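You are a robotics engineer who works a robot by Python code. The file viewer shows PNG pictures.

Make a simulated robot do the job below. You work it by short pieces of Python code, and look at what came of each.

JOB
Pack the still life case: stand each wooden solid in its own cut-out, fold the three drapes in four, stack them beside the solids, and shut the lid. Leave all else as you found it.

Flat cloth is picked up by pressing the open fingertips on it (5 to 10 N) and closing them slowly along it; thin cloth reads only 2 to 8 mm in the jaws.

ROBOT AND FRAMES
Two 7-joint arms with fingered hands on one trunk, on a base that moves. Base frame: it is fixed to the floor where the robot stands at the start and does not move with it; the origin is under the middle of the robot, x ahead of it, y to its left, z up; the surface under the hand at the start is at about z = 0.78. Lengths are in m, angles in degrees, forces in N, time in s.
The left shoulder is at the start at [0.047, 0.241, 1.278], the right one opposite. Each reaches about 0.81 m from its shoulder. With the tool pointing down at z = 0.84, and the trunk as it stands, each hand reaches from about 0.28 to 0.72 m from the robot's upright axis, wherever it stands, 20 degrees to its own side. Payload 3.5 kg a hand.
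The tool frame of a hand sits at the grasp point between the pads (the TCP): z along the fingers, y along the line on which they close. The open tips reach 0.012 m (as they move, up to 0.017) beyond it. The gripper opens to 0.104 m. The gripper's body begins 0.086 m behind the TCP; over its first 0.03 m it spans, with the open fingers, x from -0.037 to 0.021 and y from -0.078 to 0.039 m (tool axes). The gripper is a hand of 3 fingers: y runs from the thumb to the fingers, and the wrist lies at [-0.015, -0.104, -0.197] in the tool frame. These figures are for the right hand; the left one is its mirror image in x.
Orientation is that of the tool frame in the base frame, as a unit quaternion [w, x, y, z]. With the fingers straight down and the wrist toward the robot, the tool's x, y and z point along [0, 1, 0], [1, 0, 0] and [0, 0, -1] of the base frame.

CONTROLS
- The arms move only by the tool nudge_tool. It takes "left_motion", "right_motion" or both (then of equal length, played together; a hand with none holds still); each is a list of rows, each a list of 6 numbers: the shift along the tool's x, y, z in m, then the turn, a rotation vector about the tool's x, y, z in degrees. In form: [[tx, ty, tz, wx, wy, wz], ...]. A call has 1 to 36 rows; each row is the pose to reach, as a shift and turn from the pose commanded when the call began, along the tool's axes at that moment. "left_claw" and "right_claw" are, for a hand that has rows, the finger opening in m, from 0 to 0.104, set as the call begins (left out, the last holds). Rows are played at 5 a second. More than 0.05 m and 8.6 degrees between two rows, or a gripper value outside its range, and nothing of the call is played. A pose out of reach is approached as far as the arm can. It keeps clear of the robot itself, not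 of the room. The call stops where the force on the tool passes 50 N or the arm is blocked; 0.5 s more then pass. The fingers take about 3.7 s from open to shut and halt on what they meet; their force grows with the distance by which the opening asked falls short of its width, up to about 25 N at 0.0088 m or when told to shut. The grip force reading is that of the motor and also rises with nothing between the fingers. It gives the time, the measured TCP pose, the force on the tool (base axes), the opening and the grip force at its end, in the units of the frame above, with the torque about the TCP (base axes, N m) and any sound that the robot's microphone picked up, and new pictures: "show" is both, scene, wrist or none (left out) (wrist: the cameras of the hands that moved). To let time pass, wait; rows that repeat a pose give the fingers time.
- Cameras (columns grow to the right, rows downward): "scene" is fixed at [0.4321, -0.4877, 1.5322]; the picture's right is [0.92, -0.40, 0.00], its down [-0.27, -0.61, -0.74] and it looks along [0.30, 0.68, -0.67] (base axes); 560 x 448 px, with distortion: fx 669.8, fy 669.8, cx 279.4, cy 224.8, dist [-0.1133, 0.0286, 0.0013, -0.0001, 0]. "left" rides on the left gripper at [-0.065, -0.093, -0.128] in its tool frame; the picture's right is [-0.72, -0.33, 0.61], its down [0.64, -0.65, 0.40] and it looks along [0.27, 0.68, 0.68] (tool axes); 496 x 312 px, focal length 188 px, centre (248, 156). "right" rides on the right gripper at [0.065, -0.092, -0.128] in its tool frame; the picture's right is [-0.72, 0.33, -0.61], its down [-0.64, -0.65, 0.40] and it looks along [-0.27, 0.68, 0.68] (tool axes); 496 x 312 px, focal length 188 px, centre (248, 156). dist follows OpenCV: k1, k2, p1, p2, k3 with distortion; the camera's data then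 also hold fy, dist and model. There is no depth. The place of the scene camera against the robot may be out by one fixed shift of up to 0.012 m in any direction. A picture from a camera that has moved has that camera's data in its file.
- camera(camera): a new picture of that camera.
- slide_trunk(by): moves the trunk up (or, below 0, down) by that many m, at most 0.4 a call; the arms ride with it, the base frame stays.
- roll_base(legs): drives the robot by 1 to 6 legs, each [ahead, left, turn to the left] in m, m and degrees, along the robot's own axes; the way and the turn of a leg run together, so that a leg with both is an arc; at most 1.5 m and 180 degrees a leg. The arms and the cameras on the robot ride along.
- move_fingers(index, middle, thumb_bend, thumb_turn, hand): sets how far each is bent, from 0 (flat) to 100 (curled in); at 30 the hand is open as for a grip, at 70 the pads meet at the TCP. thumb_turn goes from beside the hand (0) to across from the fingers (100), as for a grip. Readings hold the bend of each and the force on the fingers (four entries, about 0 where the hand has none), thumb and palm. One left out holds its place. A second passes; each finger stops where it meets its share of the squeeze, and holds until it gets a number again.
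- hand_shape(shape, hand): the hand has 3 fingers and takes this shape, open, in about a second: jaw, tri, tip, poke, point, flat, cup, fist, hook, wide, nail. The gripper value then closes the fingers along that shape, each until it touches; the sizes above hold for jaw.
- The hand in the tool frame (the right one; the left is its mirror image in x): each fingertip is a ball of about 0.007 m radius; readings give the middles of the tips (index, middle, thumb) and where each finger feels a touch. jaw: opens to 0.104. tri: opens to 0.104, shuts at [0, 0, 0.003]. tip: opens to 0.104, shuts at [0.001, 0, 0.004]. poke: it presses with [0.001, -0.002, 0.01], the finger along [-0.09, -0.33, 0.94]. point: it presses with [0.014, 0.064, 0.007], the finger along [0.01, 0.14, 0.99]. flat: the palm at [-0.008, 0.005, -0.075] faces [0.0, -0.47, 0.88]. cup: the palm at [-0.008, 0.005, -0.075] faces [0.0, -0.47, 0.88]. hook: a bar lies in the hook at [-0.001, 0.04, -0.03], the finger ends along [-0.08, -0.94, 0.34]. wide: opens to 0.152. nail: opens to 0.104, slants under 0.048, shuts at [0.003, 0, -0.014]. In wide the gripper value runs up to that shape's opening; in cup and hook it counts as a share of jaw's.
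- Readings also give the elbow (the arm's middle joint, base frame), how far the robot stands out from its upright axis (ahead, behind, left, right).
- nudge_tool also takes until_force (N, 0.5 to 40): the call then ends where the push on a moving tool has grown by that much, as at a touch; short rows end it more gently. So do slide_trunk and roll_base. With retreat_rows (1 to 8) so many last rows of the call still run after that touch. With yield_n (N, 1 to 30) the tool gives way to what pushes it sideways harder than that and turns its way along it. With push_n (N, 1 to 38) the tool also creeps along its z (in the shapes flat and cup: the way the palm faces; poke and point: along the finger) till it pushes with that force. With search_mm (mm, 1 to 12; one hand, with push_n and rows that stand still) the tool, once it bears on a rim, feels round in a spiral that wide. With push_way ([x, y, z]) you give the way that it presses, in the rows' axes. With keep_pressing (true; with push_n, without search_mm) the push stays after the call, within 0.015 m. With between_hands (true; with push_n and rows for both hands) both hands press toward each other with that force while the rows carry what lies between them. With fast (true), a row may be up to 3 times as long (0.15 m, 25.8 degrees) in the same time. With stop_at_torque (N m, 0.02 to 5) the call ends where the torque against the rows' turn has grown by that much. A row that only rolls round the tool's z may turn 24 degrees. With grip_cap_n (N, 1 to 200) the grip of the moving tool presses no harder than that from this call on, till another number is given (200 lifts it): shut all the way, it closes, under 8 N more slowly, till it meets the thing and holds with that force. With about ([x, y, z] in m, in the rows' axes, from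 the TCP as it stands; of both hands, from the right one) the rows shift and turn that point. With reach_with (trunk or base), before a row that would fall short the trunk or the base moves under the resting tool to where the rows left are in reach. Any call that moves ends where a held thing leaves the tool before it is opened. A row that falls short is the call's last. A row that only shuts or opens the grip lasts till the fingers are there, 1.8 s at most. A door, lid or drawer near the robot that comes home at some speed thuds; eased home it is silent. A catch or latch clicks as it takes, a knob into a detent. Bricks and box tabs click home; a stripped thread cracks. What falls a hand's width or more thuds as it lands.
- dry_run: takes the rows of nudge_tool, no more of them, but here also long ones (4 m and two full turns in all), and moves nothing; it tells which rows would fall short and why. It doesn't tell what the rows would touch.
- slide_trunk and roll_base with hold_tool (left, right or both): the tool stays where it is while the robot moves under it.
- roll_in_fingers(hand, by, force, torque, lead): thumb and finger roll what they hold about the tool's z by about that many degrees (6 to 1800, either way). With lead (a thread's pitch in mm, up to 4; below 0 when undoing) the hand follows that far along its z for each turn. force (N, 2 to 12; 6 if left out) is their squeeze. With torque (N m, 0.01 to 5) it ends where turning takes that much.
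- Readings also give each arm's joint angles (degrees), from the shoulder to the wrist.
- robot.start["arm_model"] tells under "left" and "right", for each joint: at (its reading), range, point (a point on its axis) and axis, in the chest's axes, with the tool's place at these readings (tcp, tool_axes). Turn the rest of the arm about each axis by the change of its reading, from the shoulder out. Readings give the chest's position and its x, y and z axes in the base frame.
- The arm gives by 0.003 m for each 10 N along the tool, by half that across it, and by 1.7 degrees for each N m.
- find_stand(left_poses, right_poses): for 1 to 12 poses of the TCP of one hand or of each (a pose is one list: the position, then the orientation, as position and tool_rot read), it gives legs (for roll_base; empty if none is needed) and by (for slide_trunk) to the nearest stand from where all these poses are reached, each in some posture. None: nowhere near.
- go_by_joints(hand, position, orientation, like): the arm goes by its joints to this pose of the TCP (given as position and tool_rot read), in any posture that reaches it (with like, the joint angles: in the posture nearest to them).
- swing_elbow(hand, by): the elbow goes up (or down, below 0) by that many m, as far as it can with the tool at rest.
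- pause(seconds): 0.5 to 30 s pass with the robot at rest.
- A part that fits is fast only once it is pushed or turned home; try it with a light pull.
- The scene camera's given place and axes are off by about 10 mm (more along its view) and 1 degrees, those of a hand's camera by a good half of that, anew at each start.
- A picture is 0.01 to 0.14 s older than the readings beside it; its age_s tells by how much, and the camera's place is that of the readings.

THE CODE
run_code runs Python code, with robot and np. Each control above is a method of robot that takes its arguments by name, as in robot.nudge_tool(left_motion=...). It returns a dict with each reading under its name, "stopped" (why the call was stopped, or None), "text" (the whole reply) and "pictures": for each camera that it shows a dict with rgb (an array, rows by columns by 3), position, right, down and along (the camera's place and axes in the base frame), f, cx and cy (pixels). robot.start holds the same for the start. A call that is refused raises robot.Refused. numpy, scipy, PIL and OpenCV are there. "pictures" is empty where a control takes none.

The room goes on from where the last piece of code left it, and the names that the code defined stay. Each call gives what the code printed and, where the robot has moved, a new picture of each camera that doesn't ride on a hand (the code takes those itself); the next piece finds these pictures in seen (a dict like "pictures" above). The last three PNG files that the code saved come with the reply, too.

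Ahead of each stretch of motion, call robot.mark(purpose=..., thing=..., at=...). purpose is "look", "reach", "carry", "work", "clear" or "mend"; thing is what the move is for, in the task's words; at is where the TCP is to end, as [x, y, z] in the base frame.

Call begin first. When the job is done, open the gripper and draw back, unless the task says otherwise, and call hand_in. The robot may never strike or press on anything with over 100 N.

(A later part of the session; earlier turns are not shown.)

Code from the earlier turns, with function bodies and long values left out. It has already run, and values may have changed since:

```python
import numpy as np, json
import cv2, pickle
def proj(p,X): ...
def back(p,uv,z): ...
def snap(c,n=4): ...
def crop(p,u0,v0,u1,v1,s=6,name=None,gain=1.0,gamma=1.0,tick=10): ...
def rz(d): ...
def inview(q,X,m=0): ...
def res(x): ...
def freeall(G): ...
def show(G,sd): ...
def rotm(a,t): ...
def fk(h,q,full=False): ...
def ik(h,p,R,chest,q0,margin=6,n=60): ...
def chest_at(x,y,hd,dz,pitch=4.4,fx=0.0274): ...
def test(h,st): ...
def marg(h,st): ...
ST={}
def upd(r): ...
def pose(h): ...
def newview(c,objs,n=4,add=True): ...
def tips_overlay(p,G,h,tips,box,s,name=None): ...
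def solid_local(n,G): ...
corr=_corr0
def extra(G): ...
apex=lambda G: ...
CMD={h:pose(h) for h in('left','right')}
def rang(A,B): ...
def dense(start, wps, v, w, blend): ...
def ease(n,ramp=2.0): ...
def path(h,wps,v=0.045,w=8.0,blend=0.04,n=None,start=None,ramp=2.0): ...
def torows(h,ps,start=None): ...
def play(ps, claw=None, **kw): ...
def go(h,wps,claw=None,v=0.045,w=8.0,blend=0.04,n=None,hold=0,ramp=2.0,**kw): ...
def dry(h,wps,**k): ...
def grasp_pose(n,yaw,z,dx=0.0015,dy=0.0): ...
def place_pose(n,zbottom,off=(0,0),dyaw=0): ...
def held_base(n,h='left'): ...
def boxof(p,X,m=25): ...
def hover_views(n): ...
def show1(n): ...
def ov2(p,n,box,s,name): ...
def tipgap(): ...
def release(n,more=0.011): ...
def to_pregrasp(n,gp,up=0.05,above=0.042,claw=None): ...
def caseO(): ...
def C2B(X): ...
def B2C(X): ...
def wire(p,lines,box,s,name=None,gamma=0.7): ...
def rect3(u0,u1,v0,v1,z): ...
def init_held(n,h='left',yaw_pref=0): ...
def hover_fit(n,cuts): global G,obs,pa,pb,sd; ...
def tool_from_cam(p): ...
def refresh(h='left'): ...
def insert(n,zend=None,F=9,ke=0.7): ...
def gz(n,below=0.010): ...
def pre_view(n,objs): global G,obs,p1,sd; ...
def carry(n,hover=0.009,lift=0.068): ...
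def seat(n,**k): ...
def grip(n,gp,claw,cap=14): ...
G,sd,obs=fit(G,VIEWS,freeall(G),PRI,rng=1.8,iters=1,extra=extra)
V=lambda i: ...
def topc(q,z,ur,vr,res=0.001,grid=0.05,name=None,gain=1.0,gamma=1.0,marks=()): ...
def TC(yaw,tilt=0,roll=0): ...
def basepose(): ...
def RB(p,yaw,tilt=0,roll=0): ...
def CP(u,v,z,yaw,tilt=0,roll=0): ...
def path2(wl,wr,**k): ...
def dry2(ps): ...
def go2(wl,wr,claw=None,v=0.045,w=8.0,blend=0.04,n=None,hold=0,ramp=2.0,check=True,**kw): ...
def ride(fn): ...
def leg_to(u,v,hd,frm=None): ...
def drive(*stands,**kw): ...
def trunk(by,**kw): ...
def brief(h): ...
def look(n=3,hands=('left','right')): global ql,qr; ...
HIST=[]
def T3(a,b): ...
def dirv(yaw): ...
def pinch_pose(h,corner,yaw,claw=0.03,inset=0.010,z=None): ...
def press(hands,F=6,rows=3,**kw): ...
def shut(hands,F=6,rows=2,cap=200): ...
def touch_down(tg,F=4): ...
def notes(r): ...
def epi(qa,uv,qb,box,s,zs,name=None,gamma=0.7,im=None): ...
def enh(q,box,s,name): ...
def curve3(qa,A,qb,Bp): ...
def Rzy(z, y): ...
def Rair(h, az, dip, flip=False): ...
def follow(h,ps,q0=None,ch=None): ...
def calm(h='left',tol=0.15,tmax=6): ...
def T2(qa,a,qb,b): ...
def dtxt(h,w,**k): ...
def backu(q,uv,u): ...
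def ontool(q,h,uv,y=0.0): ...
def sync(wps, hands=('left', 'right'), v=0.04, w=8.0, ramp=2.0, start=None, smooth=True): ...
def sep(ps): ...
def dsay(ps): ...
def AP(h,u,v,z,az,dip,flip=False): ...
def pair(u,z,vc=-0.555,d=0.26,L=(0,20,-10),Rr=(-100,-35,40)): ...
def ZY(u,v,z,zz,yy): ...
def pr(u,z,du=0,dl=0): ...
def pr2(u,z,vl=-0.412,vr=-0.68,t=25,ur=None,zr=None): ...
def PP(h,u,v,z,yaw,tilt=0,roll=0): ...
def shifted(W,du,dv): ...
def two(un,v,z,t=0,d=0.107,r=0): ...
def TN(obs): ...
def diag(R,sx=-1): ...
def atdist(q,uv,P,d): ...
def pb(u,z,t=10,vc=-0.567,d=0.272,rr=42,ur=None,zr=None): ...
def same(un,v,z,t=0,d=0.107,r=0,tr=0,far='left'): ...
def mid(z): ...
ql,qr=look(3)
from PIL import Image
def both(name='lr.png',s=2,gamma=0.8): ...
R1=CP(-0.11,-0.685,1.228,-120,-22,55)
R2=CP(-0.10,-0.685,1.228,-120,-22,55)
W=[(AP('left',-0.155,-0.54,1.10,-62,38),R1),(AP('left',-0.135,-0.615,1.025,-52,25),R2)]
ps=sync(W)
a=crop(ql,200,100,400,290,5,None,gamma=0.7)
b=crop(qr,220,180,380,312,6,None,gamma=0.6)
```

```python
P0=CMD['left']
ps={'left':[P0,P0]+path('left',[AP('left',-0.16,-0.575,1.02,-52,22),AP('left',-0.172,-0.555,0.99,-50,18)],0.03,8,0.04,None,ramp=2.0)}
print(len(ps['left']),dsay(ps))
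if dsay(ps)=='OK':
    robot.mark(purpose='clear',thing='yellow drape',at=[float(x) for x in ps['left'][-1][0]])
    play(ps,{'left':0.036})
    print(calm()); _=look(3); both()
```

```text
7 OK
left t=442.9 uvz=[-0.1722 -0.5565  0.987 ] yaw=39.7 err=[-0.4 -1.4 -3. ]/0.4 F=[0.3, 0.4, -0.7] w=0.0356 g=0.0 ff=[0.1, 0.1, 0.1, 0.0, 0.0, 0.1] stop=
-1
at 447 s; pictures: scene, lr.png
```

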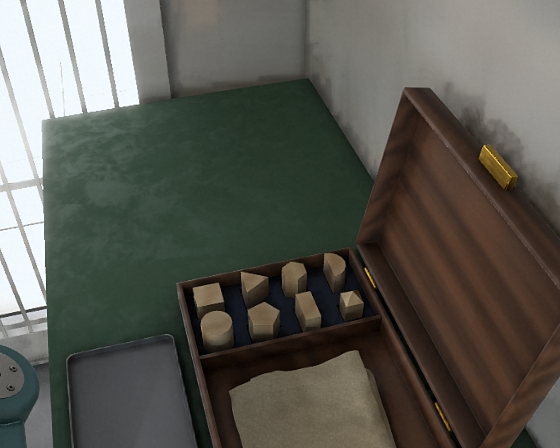

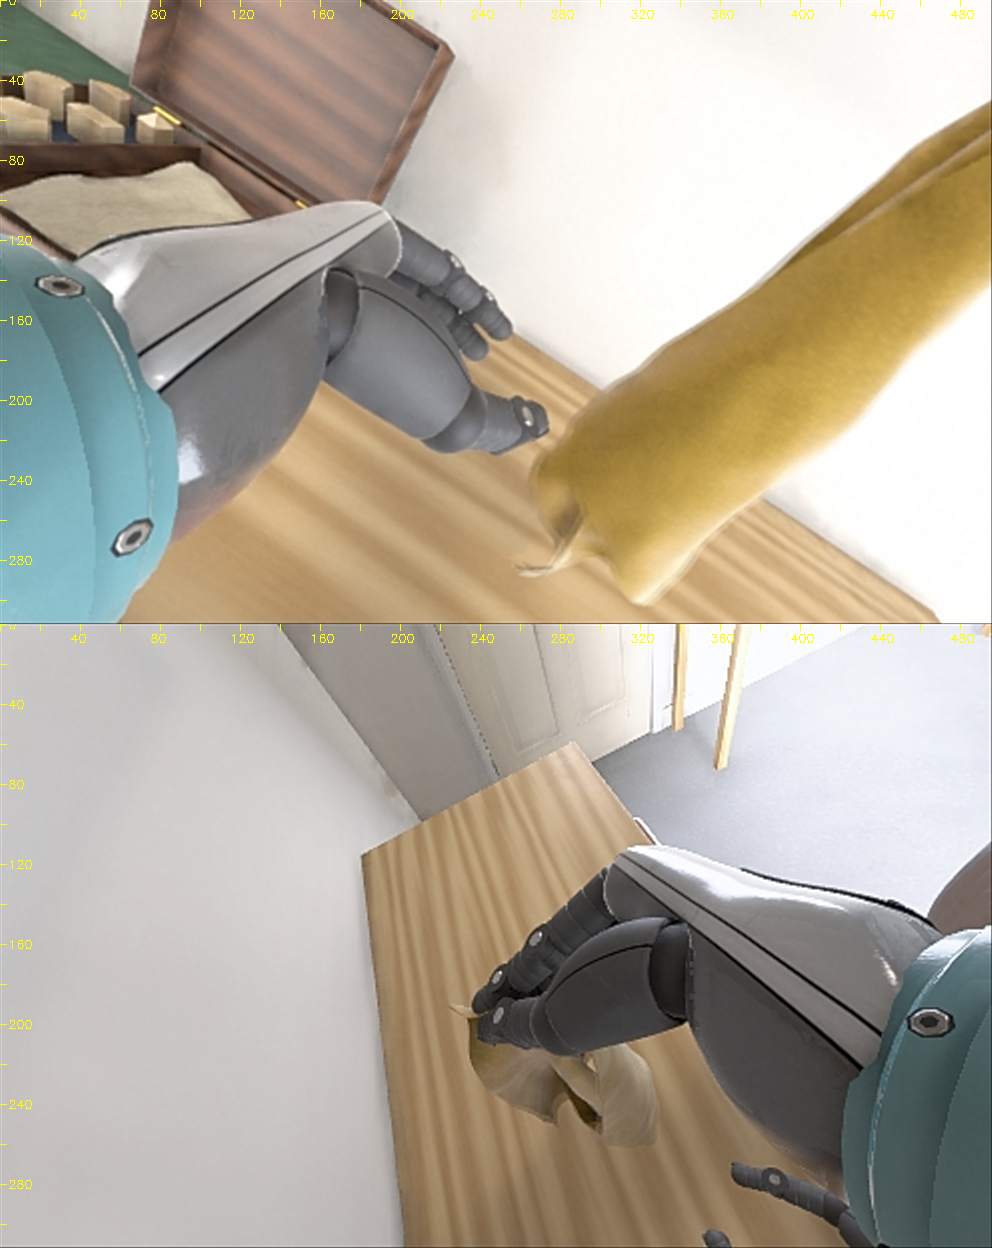

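```python
print(calm(tmax=15)); _=look(3)
a=crop(ql,230,40,496,312,4,None,gamma=0.9); b=crop(qr,210,170,380,312,6,None,gamma=0.6)
Image.fromarray(a).save('a.png');Image.fromarray(b).save('b.png')
```

```text
0
at 447 s; pictures: a.png, b.png
```

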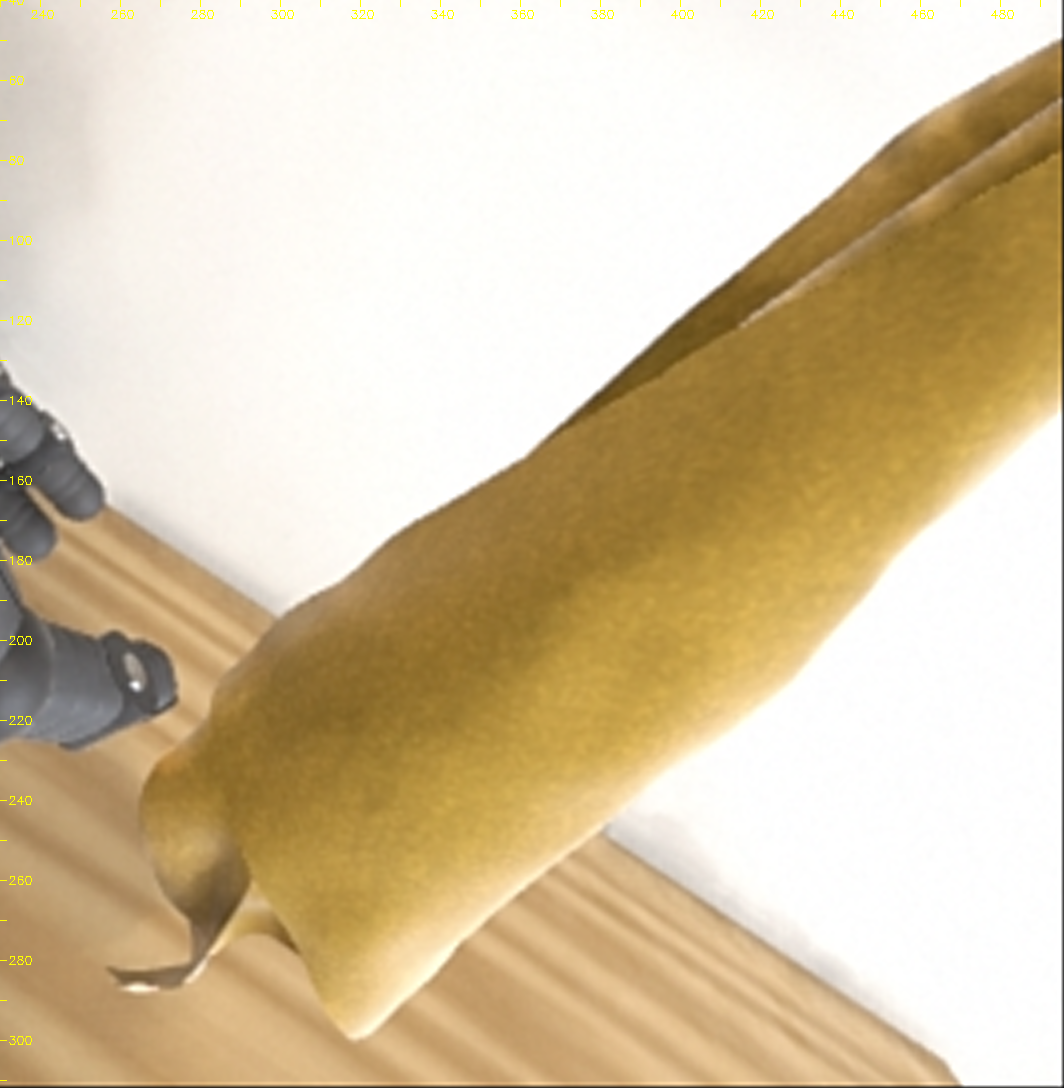

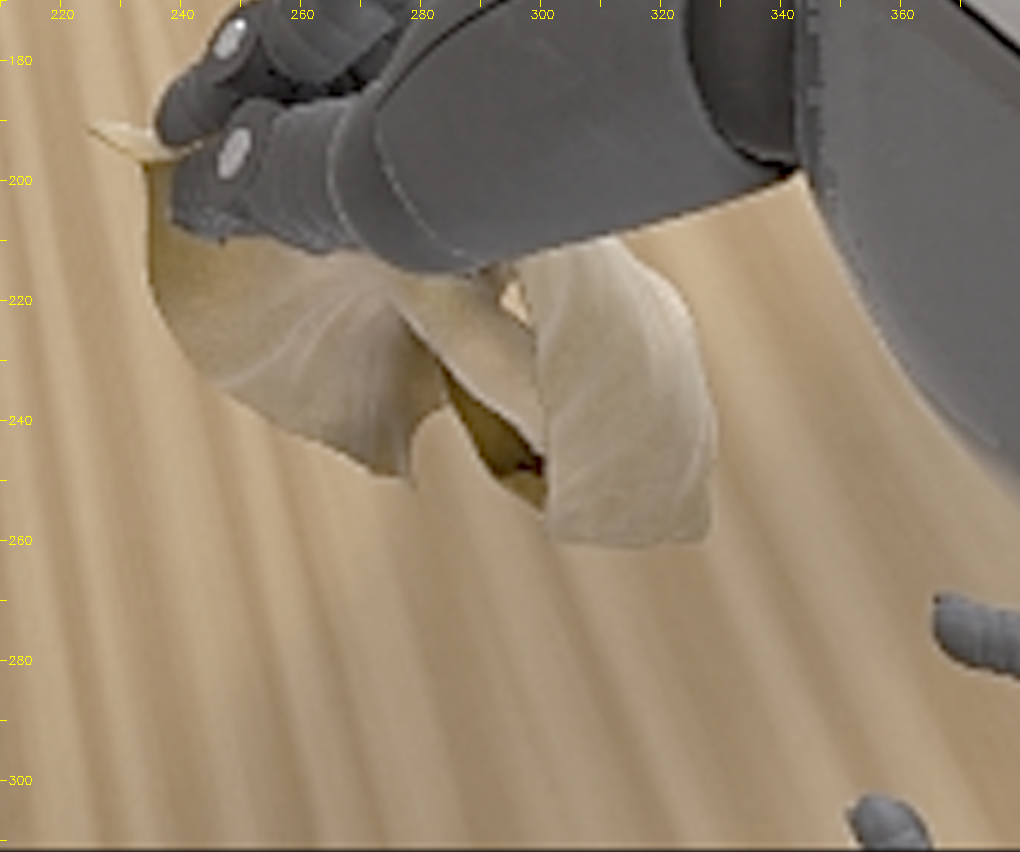

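```python
box=(230,120,430,312)
im=crop(ql,*box,5,None,gamma=1.0)
for uv in [(328,260),(301,260),(278,251)]:
    epi(qr,uv,ql,box,5,np.arange(0.84,1.10,0.02),im=im)
Image.fromarray(im).save('a.png')
print(T3((283,220),(328,260)))
P=pose('right')[0]
for uv in [(328,260),(278,251)]:
    for d in (0.28,0.30,0.31): print(uv,d,B2C(atdist(qr,uv,P,d)).round(3))
# local contrast of the flap
g=ql['rgb'][150:312,240:380].astype(np.float32)
o=g-cv2.GaussianBlur(g,(0,0),6); o=np.clip(128+o*5,0,255).astype(np.uint8)
full=np.zeros_like(ql['rgb']); full[150:312,240:380]=o
crop(full,240,150,380,312,6,'b.png');
```

```text
(array([-0.14  , -0.6134,  0.9489]), array([-0.8, -0.9, -0.1, -0.8]))
(328, 260) 0.28 [-0.139 -0.612  0.958]
(328, 260) 0.3 [-0.139 -0.612  0.937]
(328, 260) 0.31 [-0.139 -0.612  0.927]
(278, 251) 0.28 [-0.054 -0.655  0.951]
(278, 251) 0.3 [-0.05  -0.657  0.931]
(278, 251) 0.31 [-0.048 -0.658  0.921]
at 447 s; pictures: a.png, b.png
```

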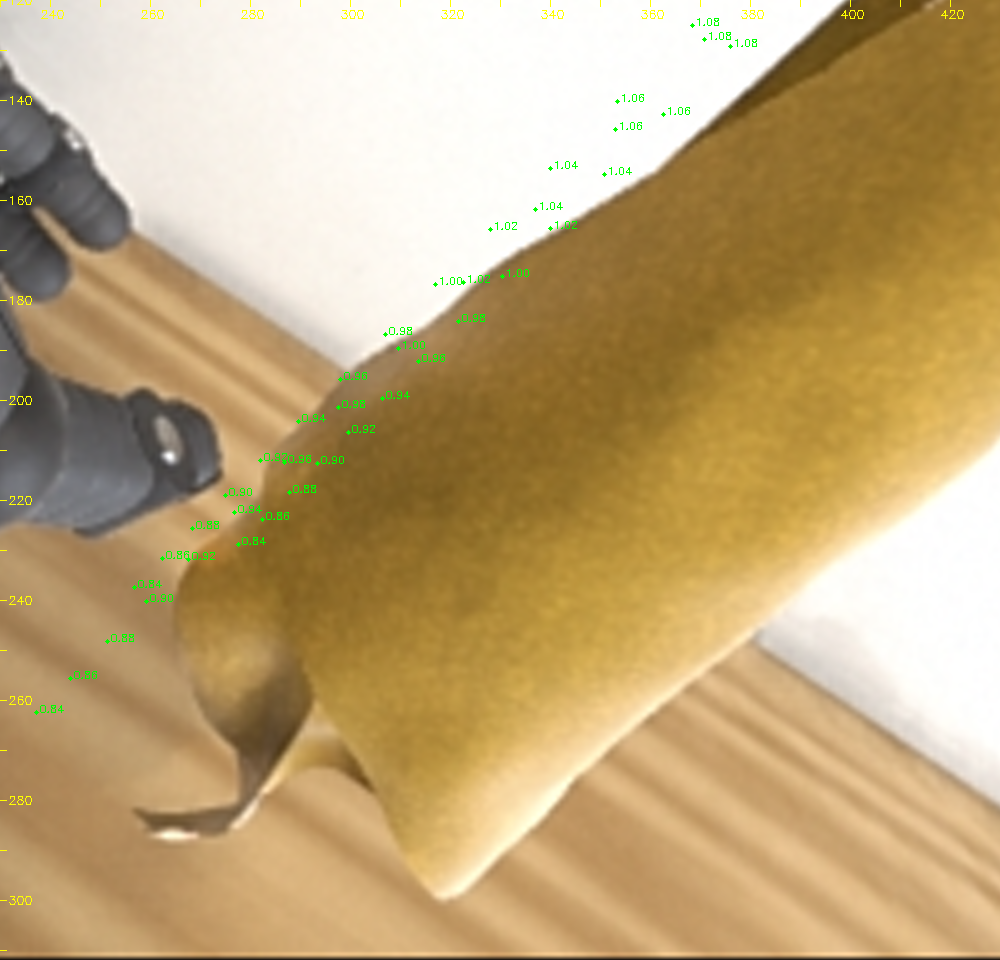

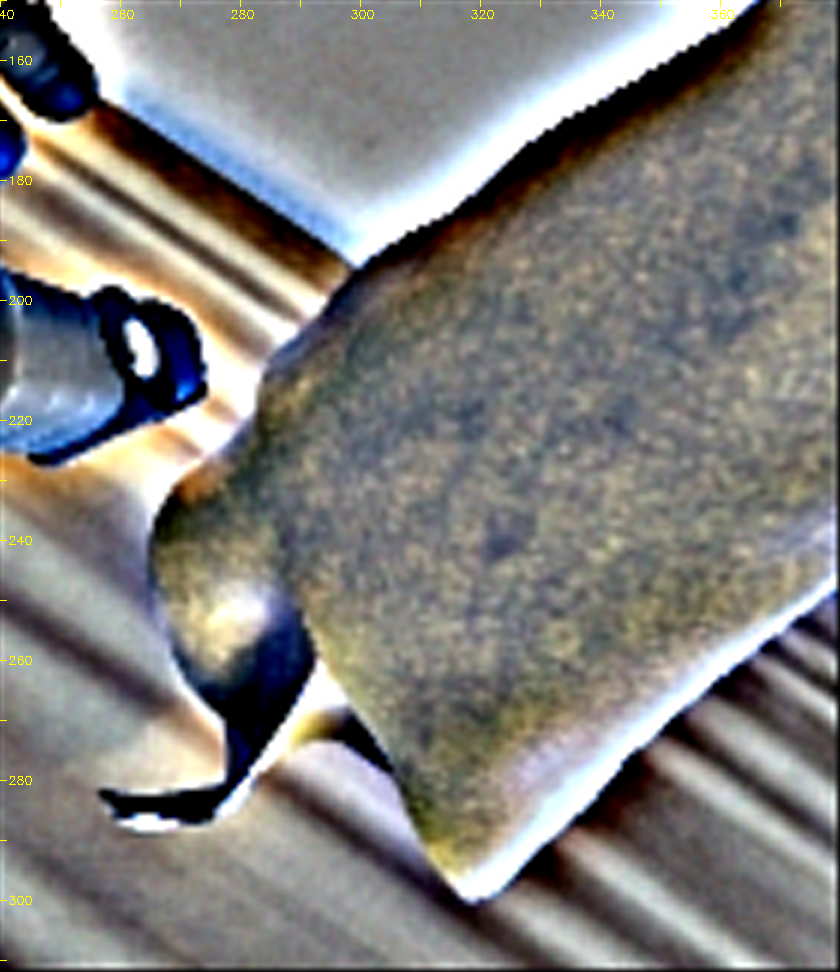

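```python
E1=curve3(ql,[(283,220),(285,232),(290,250),(297,264),(305,278),(312,292),(318,299)],qr,[(328,261),(329,245),(328,232),(324,221),(318,214),(311,209),(300,204)])
print(E1)
E2=curve3(ql,[(285,211),(297,195),(315,184),(332,171),(360,155),(390,136)],qr,[(328,260),(315,261),(302,260),(300,245),(299,228),(297,213)])
print(E2)
print(ST['left_joint angles'],ST['right_joint angles'])
for az in (-60,-75,-90,-100,-110,-120):
    print(az,dtxt('left',AP('left',-0.14,-0.625,0.965,az,18))[:160] if isinstance(dtxt('left',AP('left',-0.14,-0.625,0.965,az,18)),str) else dtxt('left',AP('left',-0.14,-0.625,0.965,az,18)))
```

```text
[[-0.1409 -0.6144  0.9493  0.3   ]
 [-0.1467 -0.6237  0.9409  0.    ]
 [-0.1553 -0.6386  0.9305  0.    ]
 [-0.1615 -0.6525  0.9248  0.    ]
 [-0.1657 -0.6683  0.9182  0.    ]
 [-0.1677 -0.6854  0.908   0.    ]
 [-0.1645 -0.7002  0.9     0.    ]]
[[-0.1237 -0.6157  0.9492  0.    ]
 [-0.1092 -0.6193  0.9693  1.8   ]
 [-0.1391 -0.6127  1.0085  0.    ]
 [-0.1027 -0.6312  1.0185  0.    ]
 [-0.1085 -0.6381  1.0518  0.1   ]
 [-0.1135 -0.6428  1.0825  0.    ]]
[62.7, 29.0, -85.3, 134.0, -18.6, -91.0, 156.8] [147.8, 2.8, -116.1, 81.2, -80.4, 108.7, 27.6]
Traceback (most recent call last):
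  File "code72", line 3, in dtxt
    t=robot.dry_run(**{h+'_motion':torows(h,path(h,w,**k))})['text'].split('\n')[0]; return 'OK' if t.startswith('every') else t[t.find('('):][:90]
                                            ~~~~^^^^^^^^^
  File "code17", line 24, in path
    out,c,lerp=dense(start or CMD[h],wps,v,w,blend)
               ~~~~~^^^^^^^^^^^^^^^^^^^^^^^^^^^^^^^
  File "code17", line 15, in dense
    A=lerp(W[i],W[i-1],min(0.5,b/l0));B=lerp(W[i],W[i+1],min(0.5,b/l1))
  File "code17", line 9, in lerp
    def lerp(A,B,t): return (A[0]+(B[0]-A[0])*t, A[1]@Rot.from_rotvec(Rot.from_matrix(A[1].T@B[1]).as_rotvec()*t).as_matrix())
                                                                                      ~~~~~~^~~~~
ValueError: matmul: Input operand 0 does not have enough dimensions (has 0, gufunc core with signature (n?,k),(k,m?)->(n?,m?) requires 1)
at 447 s; pictures: none, as the robot has not moved
```

```python
_=look(12)
def enh(q,box,s,k=4,sg=5,name=None):
    g=q['rgb'].astype(np.float32); o=g-cv2.GaussianBlur(g,(0,0),sg); o=np.clip(0.5*g+64+o*k,0,255).astype(np.uint8)
    return crop(o,*box,s,name)
enh(qr,(265,195,345,275),12,k=3,name='a.png'); enh(ql,(260,140,380,260),8,k=3,sg=3,name='b.png');
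```

```text
at 447 s; pictures: a.png, b.png
```

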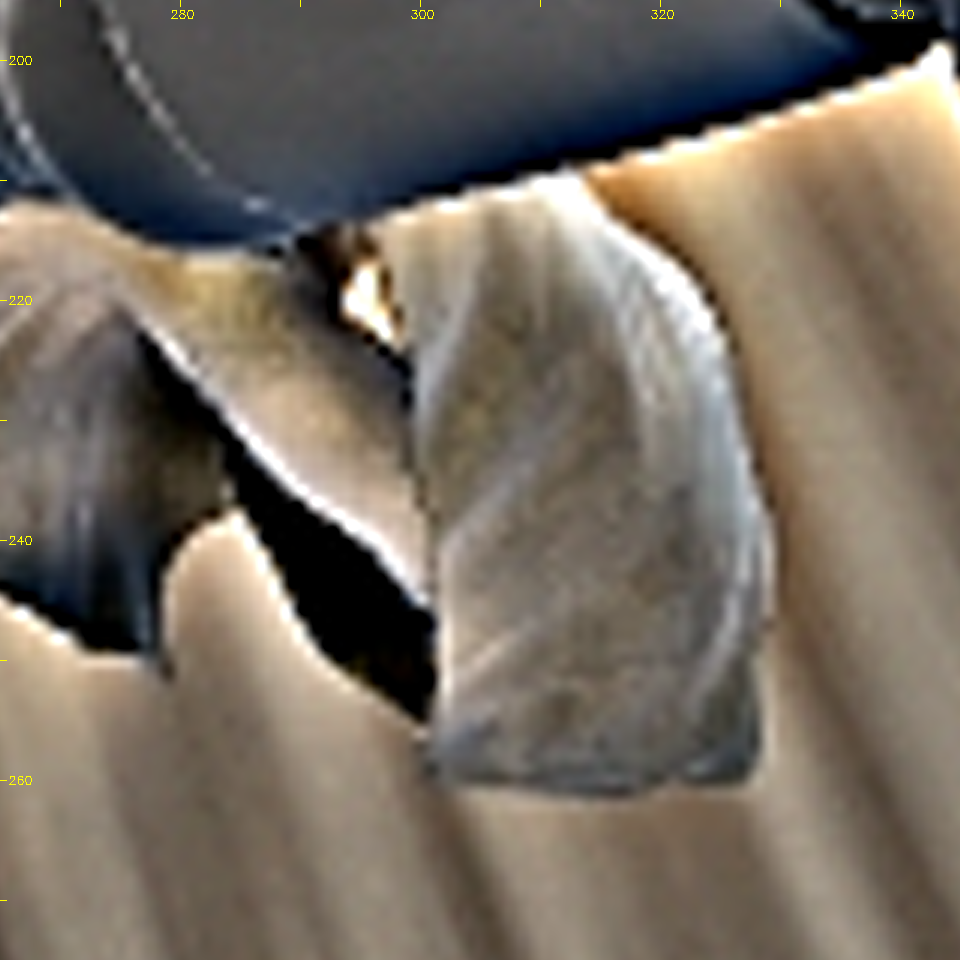

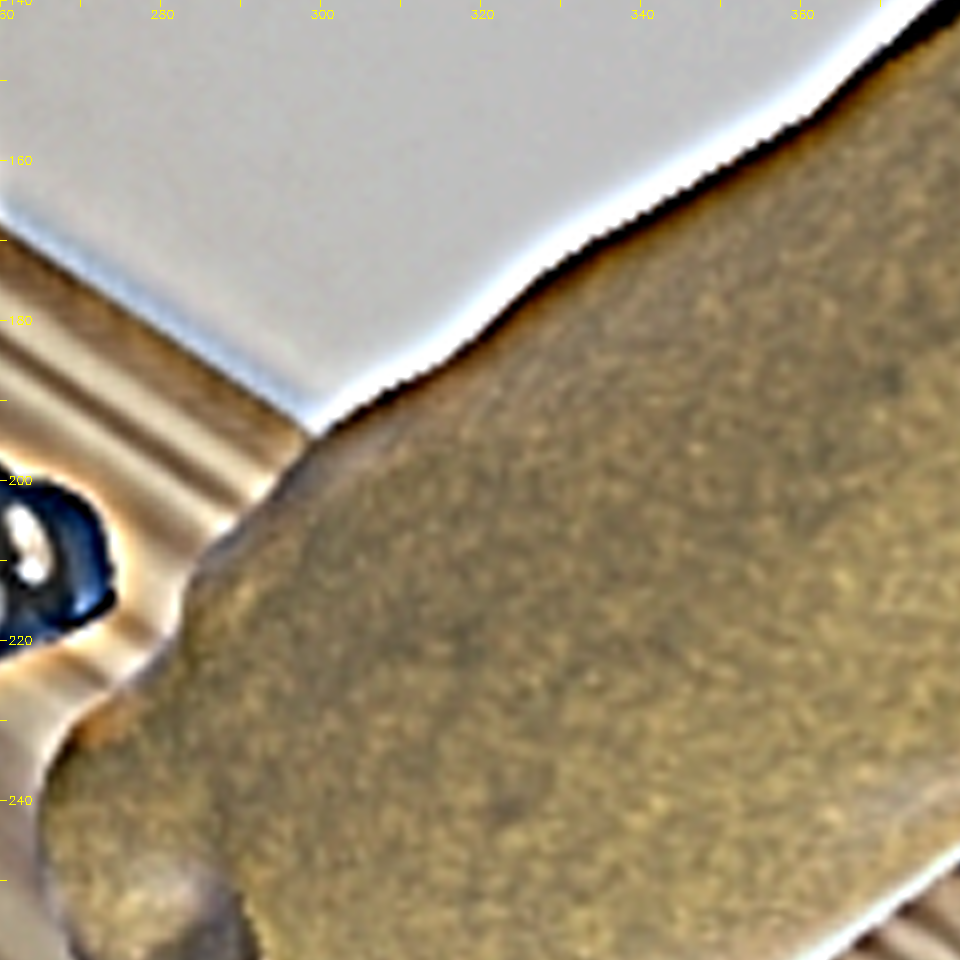

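```python
P=pose('right')[0]
for uv in [(301,259),(310,261),(320,261),(327,258),(329,245),(278,251),(262,243),(245,235)]:
    print(uv,B2C(back(qr,uv,0.942)).round(3))
R0=CMD['right'][1]
def Rturn(th,u,v,z): return (C2B([u,v,z]),rz(th)@R0)
for th in (85,95,105):
    W=[(AP('left',-0.15,-0.555,0.98,-72,18),Rturn(th/2,-0.082,-0.682,1.228)),(AP('left',-0.125,-0.565,0.972,-92,18),Rturn(th,-0.065,-0.678,1.228))]
    ps=sync(W,w=6.5,ramp=3.0); print(th,len(ps['left']),dsay(ps))
```

```text
(301, 259) [-0.092 -0.629  0.942]
(310, 261) [-0.107 -0.62   0.942]
(320, 261) [-0.125 -0.615  0.942]
(327, 258) [-0.139 -0.616  0.942]
(329, 245) [-0.154 -0.635  0.942]
(278, 251) [-0.052 -0.656  0.942]
(262, 243) [-0.024 -0.682  0.942]
(245, 235) [ 0.01  -0.711  0.942]
85 17 OK
95 18 OK
105 20 OK
at 447 s; pictures: scene
```

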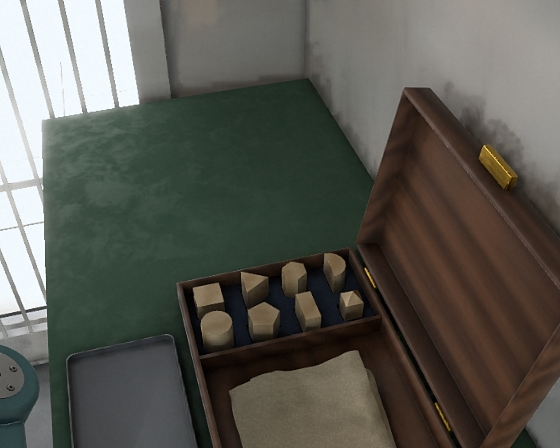

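```python
def dr(h,L):
    t=robot.dry_run(**{h+'_motion':torows(h,L)})['text']; return t[:420].replace('\n',' / ')
vr=-0.70
way=[(-0.213,1.125),(-0.168,1.06),(-0.08,0.985),(-0.005,0.915),(-0.06,0.905),(-0.125,0.885),(-0.165,0.85),(-0.185,0.806)]
def optB(z0,y0,z1,y1):
    out=[]
    for i,(u,z) in enumerate(way):
        s=[0,0,0,0,0.3,0.6,0.85,1][i]
        out.append(ZY(u,vr,z,np.array(z0)*(1-s)+np.array(z1)*s,np.array(y0)*(1-s)+np.array(y1)*s))
    return out
print('B1',dr('right',optB((0.3,-0.3,-0.9),(-0.9,-0.2,-0.3),(0.6,-0.3,-0.7),(-0.75,0,-0.65))))
print('B2',dr('right',optB((0.3,0,-0.9),(-0.9,-0.2,-0.3),(0.6,0,-0.8),(-0.8,0,-0.6))))
print('B3',dr('right',optB((0.3,0,-0.9),(-0.7,-0.7,-0.2),(0.6,0,-0.8),(-0.65,-0.55,-0.5))))
mid=[Rturn(60,-0.15,-0.69,1.2)]
print('A1',dr('right',mid+optB((0.2,0.85,-0.45),(1,-0.2,0),(0.2,0.72,-0.66),(0.3,0.55,0.75))))
print('A2',dr('right',mid+optB((0.2,0.85,-0.45),(1,-0.2,0),(0.1,0.75,-0.64),(0.7,0.4,0.55))))
print([ (j.get('range')) for j in (robot.start['arm_model']['right']['joints'] if 'joints' in robot.start['arm_model']['right'] else [])])
```

```text
B1 right hand would fall short: row 4, 5 (row 4: joint 6 at its end (1 is at the shoulder); short by 0.076 m and 0.0 degrees; another posture of the arm reaches the last pose; with reach_with the robot looks for a place from which the rows are in reach) / right fingertips at the last pose, as now bent (base frame): [[0.383, -0.574, 0.804], [0.387, -0.558, 0.796], [0.392, -0.567, 0.805]]
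B2 right hand would fall short: row 4 (row 4: the arm is stretched; short by 0.043 m and 0.0 degrees; another posture of the arm reaches the last pose; with reach_with the robot looks for a place from which the rows are in reach) / right fingertips at the last pose, as now bent (base frame): [[0.385, -0.574, 0.803], [0.385, -0.556, 0.799], [0.392, -0.566, 0.805]]
B3 right hand would fall short: row 4 (row 4: the arm is stretched; short by 0.018 m and 0.0 degrees; another posture of the arm reaches the last pose; with reach_with the robot looks for a place from which the rows are in reach) / right fingertips at the last pose, as now bent (base frame): [[0.387, -0.572, 0.805], [0.38, -0.558, 0.795], [0.39, -0.562, 0.803]]
A1 right hand would fall short: row 2, 3 (row 2: joint 4 at its end (1 is at the shoulder); short by 0.047 m and 24.0 degrees; another posture of the arm reaches the last pose; with reach_with the robot looks for a place from which the rows are in reach) / right fingertips at the last pose, as now bent (base frame): [[0.377, -0.565, 0.801], [0.395, -0.57, 0.801], [0.383, -0.571, 0.794]]
A2 right hand would fall short: row 2, 3 (row 2: joint 4 at its end (1 is at the shoulder); short by 0.047 m and 24.0 degrees; another posture of the arm reaches the last pose; with reach_with the robot looks for a place from which the rows are in reach) / right fingertips at the last pose, as now bent (base frame): [[0.378, -0.563, 0.804], [0.392, -0.572, 0.796], [0.379, -0.569, 0.794]]
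[]
at 447 s; pictures: scene
```

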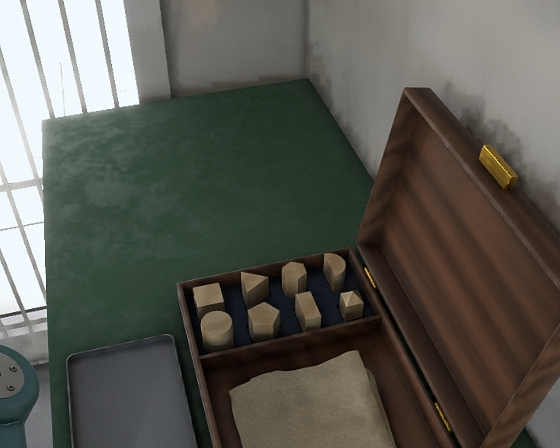

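```python
LA=optB((0.5,0.75,-0.45),(0.85,-0.5,0),(0.2,0.72,-0.66),(0.3,0.55,0.75))
print('A',dr('right',mid+LA))
print('A+2nd',dr('right',mid+LA[2:]+[ZY(-0.19,-0.68,0.88,(0.1,0.5,-0.85),(0.2,0.8,0.5)),PP('right',-0.09,-0.545,0.86,90),PP('right',-0.09,-0.545,0.797,90)]))
wl=[AP('left',-0.115,-0.562,0.978,-66,18),AP('left',-0.052,-0.588,0.968,-80,18)]
print(dtxt('left',wl))
if dtxt('left',wl)=='OK':
    robot.mark(purpose='reach',thing='yellow drape',at=[float(x) for x in C2B([-0.04,-0.668,0.96])])
    go('left',wl,claw=0.032,v=0.035,w=7)
    print(calm()); _=look(6)
    a=crop(ql,200,80,496,312,4,'a.png',gamma=0.9); b=crop(qr,210,170,380,312,6,'b.png',gamma=0.6)
```

```text
A right hand would fall short: row 2, 3, 4, 5 (row 2: joint 4 at its end (1 is at the shoulder); short by 0.053 m and 19.0 degrees; another posture of the arm reaches the last pose; with reach_with the robot looks for a place from which the rows are in reach) / right fingertips at the last pose, as now bent (base frame): [[0.377, -0.565, 0.801], [0.395, -0.57, 0.801], [0.383, -0.571, 0.794]]
A+2nd right hand would fall short: row 2, 3, 4, 8, 9, 10 (row 2: joint 5 at its end (1 is at the shoulder); short by 0.05 m and 8.0 degrees; another posture of the arm reaches the last pose; with reach_with the robot looks for a place from which the rows are in reach) / right fingertips at the last pose, as now bent (base frame): [[0.503, -0.423, 0.8], [0.495, -0.428, 0.783], [0.494, -0.419, 0.794]]
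OK
left t=448.5 uvz=[-0.0519 -0.5897  0.9647] yaw=9.7 err=[-0.1 -1.7 -3.3]/0.4 F=[-1.2, -0.3, -1.1] w=0.0338 g=0.1 ff=[0.1, 0.0, 0.0, 0.0, 0.0, 0.0] stop=
1
at 449 s; pictures: scene, a.png, b.png
```

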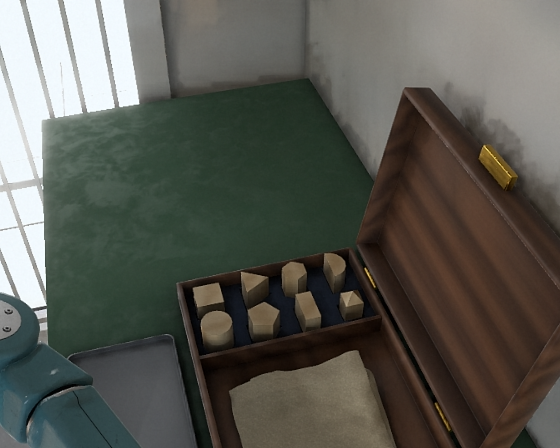

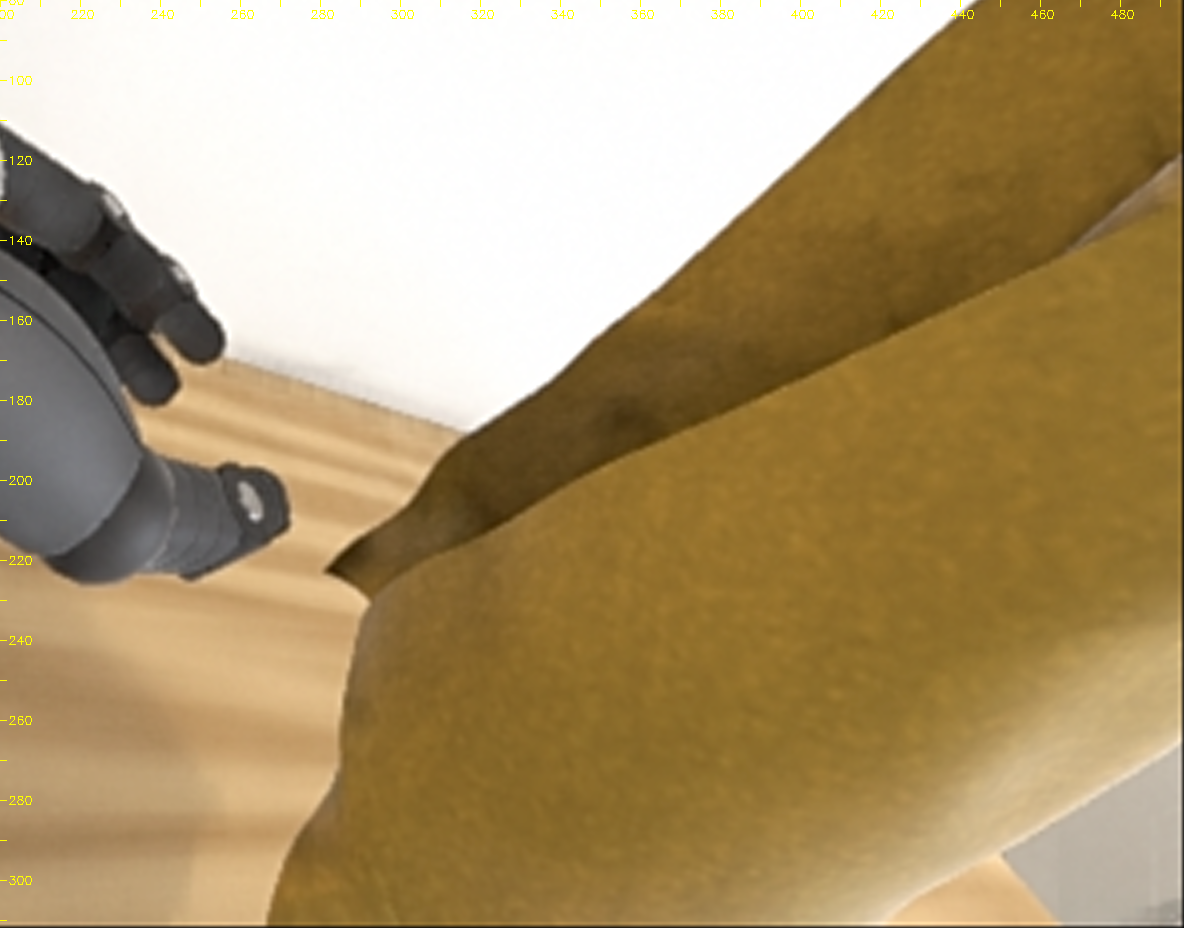

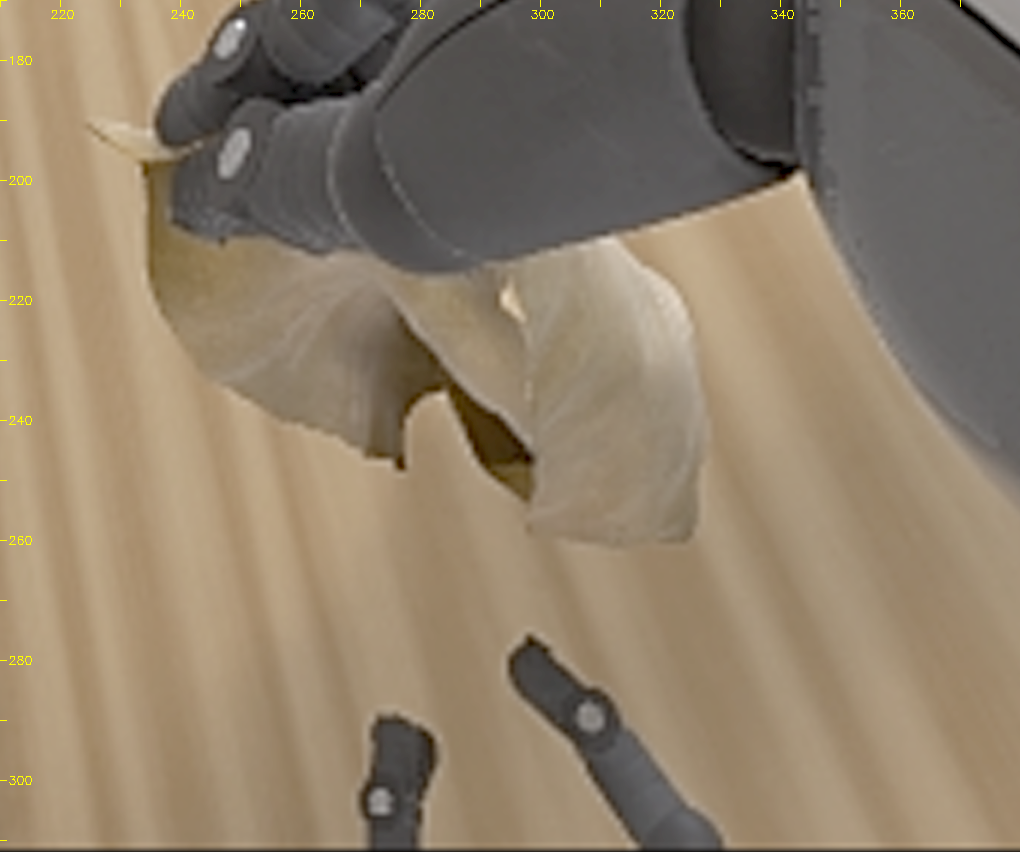

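```python
print(T3((281,223),(277,248.5)))
Ls=[(281.5,222.5),(290,215),(300,208),(308,198),(315,190),(338,175),(370,149),(400,120),(440,82)]
print(curve3(ql,Ls,qr,[(277,248.5),(270,246),(255,240),(243,232),(236,220),(234,197)]))
print(curve3(ql,Ls,qr,[(277,248.5),(278,239),(284,235),(272,216)]))
print('bottom',curve3(ql,[(281.5,223),(287,226),(292,230)],qr,[(277,248.5),(278,239),(284,235)]))
print('near',curve3(ql,[(292,230),(300,223),(320,213),(350,197),(400,174),(460,146)],qr,[(324,260),(310,260),(298.5,258),(298,235),(297,212)]))
print(B2C(np.array(ST['left_fingertips'])).round(3))
```

```text
(array([-0.047 , -0.6647,  0.9137]), array([-0.4, -0.6,  0.2, -0.3]))
[[ 0.087  -0.8446  0.7512  0.1   ]
 [ 0.0682 -0.8224  0.8051  0.    ]
 [ 0.052  -0.8076  0.8498  0.    ]
 [-0.0521 -0.6619  0.9667  0.    ]
 [-0.0496 -0.6641  0.9778  0.    ]
 [-0.0609 -0.6572  1.0098  0.    ]
 [-0.0659 -0.655   1.0448  0.    ]
 [-0.0638 -0.6579  1.0737  0.    ]
 [-0.0618 -0.6611  1.1063  0.    ]]
[[-0.0472 -0.6659  0.914   0.    ]
 [-0.0505 -0.6627  0.9337  0.    ]
 [-0.0543 -0.6613  0.9519  0.    ]
 [-0.0563 -0.6578  0.9694  2.2   ]
 [-0.0581 -0.6559  0.9825  4.5   ]
 [-0.0646 -0.6535  1.0111  2.4   ]
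 [-0.0711 -0.6497  1.0453  3.9   ]
 [-0.0752 -0.6461  1.0724  8.9   ]
 [-0.0796 -0.6424  1.1    15.1   ]]
bottom [[-0.0472 -0.6663  0.9133  0.    ]
 [-0.051  -0.6731  0.914   0.    ]
 [-0.0547 -0.6806  0.9128  0.    ]]
near [[-0.0882 -0.6306  0.9553  2.4   ]
 [-0.0893 -0.63    0.9672  3.4   ]
 [-0.0933 -0.6296  0.9889  0.    ]
 [-0.1009 -0.6266  1.017   0.    ]
 [-0.1121 -0.6217  1.0486  0.    ]
 [-0.1203 -0.6188  1.0734  0.1   ]]
[[-0.651 -0.169  0.004]
 [-0.635 -0.166  0.003]
 [-0.639 -0.213  0.003]]
at 449 s; pictures: none, as the robot has not moved
```

```python
Tg=AP('left',-0.0545,-0.6755,0.936,-104,18)
pre=(Tg[0]-0.036*Tg[1][:,2],Tg[1])
print(dtxt('left',[pre,Tg]), B2C(pre[0]))
if dtxt('left',[pre,Tg])=='OK':
    wl=[(Tg[0]-0.062*Tg[1][:,2],Rair('left',-96,18)),pre]
    go('left',wl,claw=0.022,v=0.025,w=7,blend=0.02)
    print(calm()); _=look(6)
    a=crop(ql,200,120,400,312,5,'a.png',gamma=0.8); b=crop(qr,240,200,340,300,9,'b.png',gamma=0.6)
```

```text
OK [-0.04621707 -0.64227898  0.94712461]
left t=450.6 uvz=[-0.0472 -0.6435  0.9444] yaw=-14.3 err=[-1.1 -1.1 -2.7]/0.3 F=[-0.6, -0.6, -0.4] w=0.0208 g=0.1 ff=[0.0, 0.0, 0.0, 0.0, 0.0, 0.1] stop=
0
at 451 s; pictures: scene, a.png, b.png
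```

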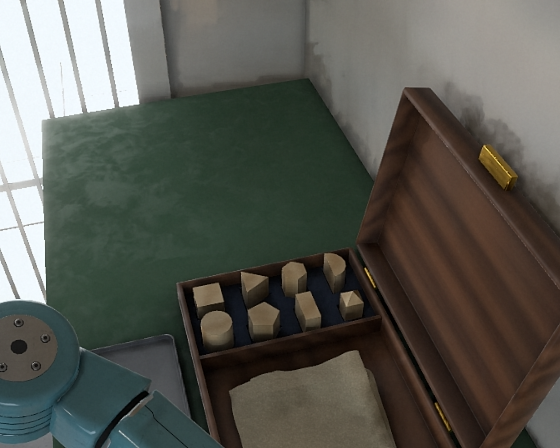

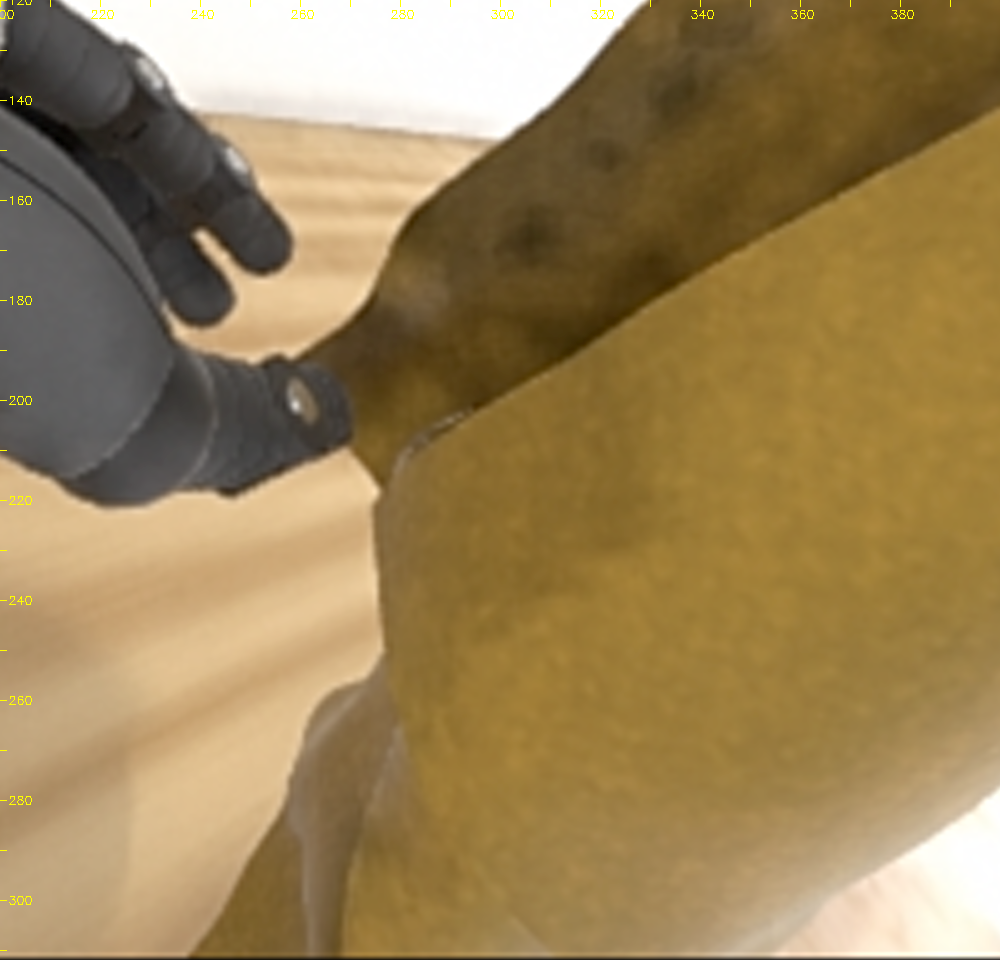

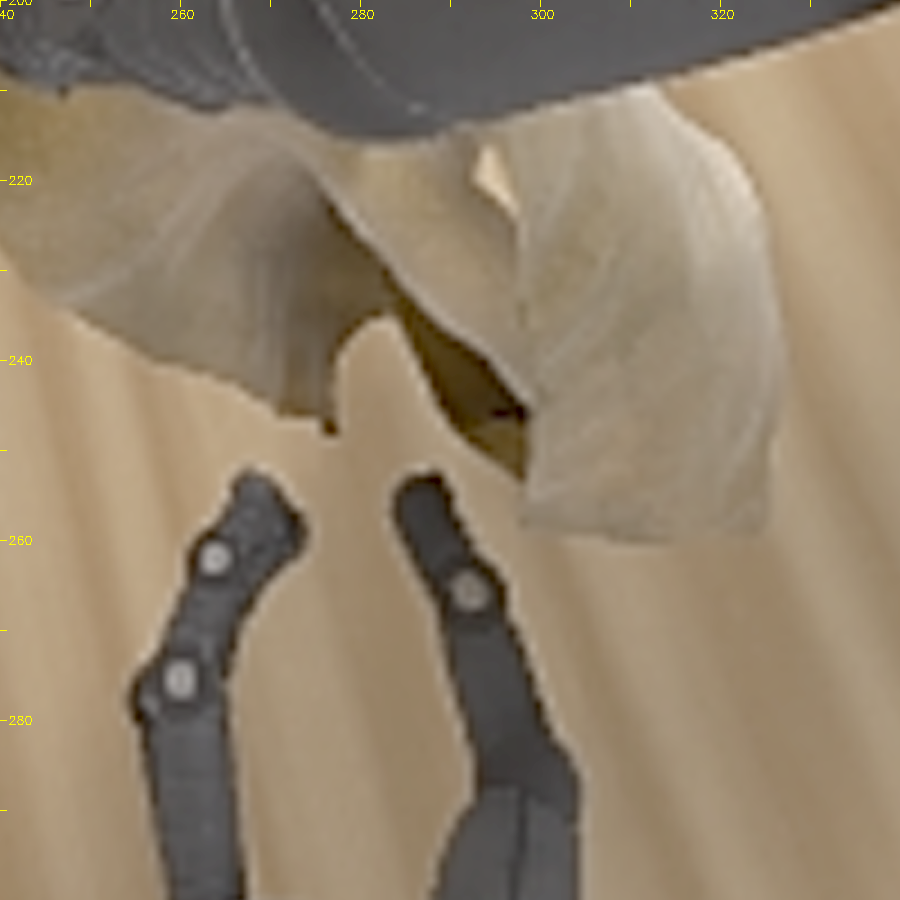

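```python
q0=HIST[-2]['left']
A_=[(260,191),(270,185),(275,178),(281,164),(295,151),(310,140),(330,120)]
p,R=pose('left')
def tl(E): return np.array([np.r_[(R.T@(C2B(e[:3])-p)).round(4),e] for e in E])
np.set_printoptions(suppress=True,linewidth=160)
print(tl(curve3(ql,A_,q0,Ls)))
print(tl(curve3(ql,A_,qr,[(277,248.5),(275,246.5),(270,246),(262,241),(255,239),(243,232)])))
print('bottom',tl(curve3(ql,[(270,210),(275,218)],qr,[(277,248.5),(277.5,239),(283,235)])))
for nm,P in [('target',Tg[0]+[-0.001,-0.001,-0.003]),('thumb',Tg[0]+[-0.001,-0.001,-0.003]+Tg[1]@[0,-0.017,0.004]),('fing',Tg[0]+[-0.001,-0.001,-0.003]+Tg[1]@[0,0.017,0.004]),('now',p)]:
    print(nm,proj(qr,P).round(1))
```

```text
[[ 0.007   0.0068  0.0273 -0.0465 -0.6682  0.9293  0.    ]
 [-0.0099 -0.0027  0.016  -0.0543 -0.6606  0.9488  0.    ]
 [-0.018  -0.001   0.0146 -0.053  -0.6622  0.957   0.    ]
 [-0.0295  0.0102  0.0188 -0.044  -0.6722  0.9666  0.    ]
 [-0.0485  0.0056  0.0109 -0.0481 -0.6696  0.9871  0.2   ]
 [-0.0644 -0.0009  0.0039 -0.054  -0.6663  1.0044  0.2   ]
 [-0.0857 -0.0023 -0.0015 -0.0557 -0.6674  1.0263  0.2   ]]
[[ 0.0058  0.0052  0.0249 -0.0476 -0.666   0.9311  0.    ]
 [-0.0098 -0.0019  0.0161 -0.0536 -0.6608  0.9487  1.2   ]
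 [-0.0177 -0.      0.0161 -0.0524 -0.6637  0.9562  0.    ]
 [-0.0306  0.0061  0.0132 -0.0468 -0.6664  0.9694  0.    ]
 [-0.049   0.0018  0.0059 -0.0506 -0.6642  0.9891  0.    ]
 [-0.0644 -0.0041 -0.0004 -0.056  -0.6615  1.0057  0.    ]
 [-0.0843 -0.0073 -0.0082 -0.0589 -0.6596  1.0271  0.    ]]
bottom [[ 0.0161 -0.0048  0.051  -0.0626 -0.6845  0.9132  0.    ]
 [ 0.0172 -0.0121  0.056  -0.0707 -0.6869  0.9106  2.5   ]]
target [276.9 240.8]
thumb [284.3 238.3]
fing [269.4 239.7]
now [277.8 258.3]
at 451 s; pictures: none, as the robot has not moved
```

```python
P0=CMD['left']; Tg=(P0[0]+P0[1]@np.array([0.0,0.0005,0.038]),P0[1])
go('left',[Tg],v=0.014,w=7)
print(calm()); _=look(6)
a=crop(ql,200,120,400,312,5,'a.png',gamma=0.7); b=crop(qr,240,200,340,300,9,'b.png',gamma=0.6)
```

```text
left t=451.9 uvz=[-0.0554 -0.6796  0.932 ] yaw=-14.3 err=[-1.2 -2.  -3.4]/0.3 F=[-0.9, -0.9, -1.0] w=0.0207 g=0.0 ff=[0.0, 0.0, 0.1, 0.0, 0.0, 0.0] stop=
-1
at 453 s; pictures: scene, a.png, b.png
```

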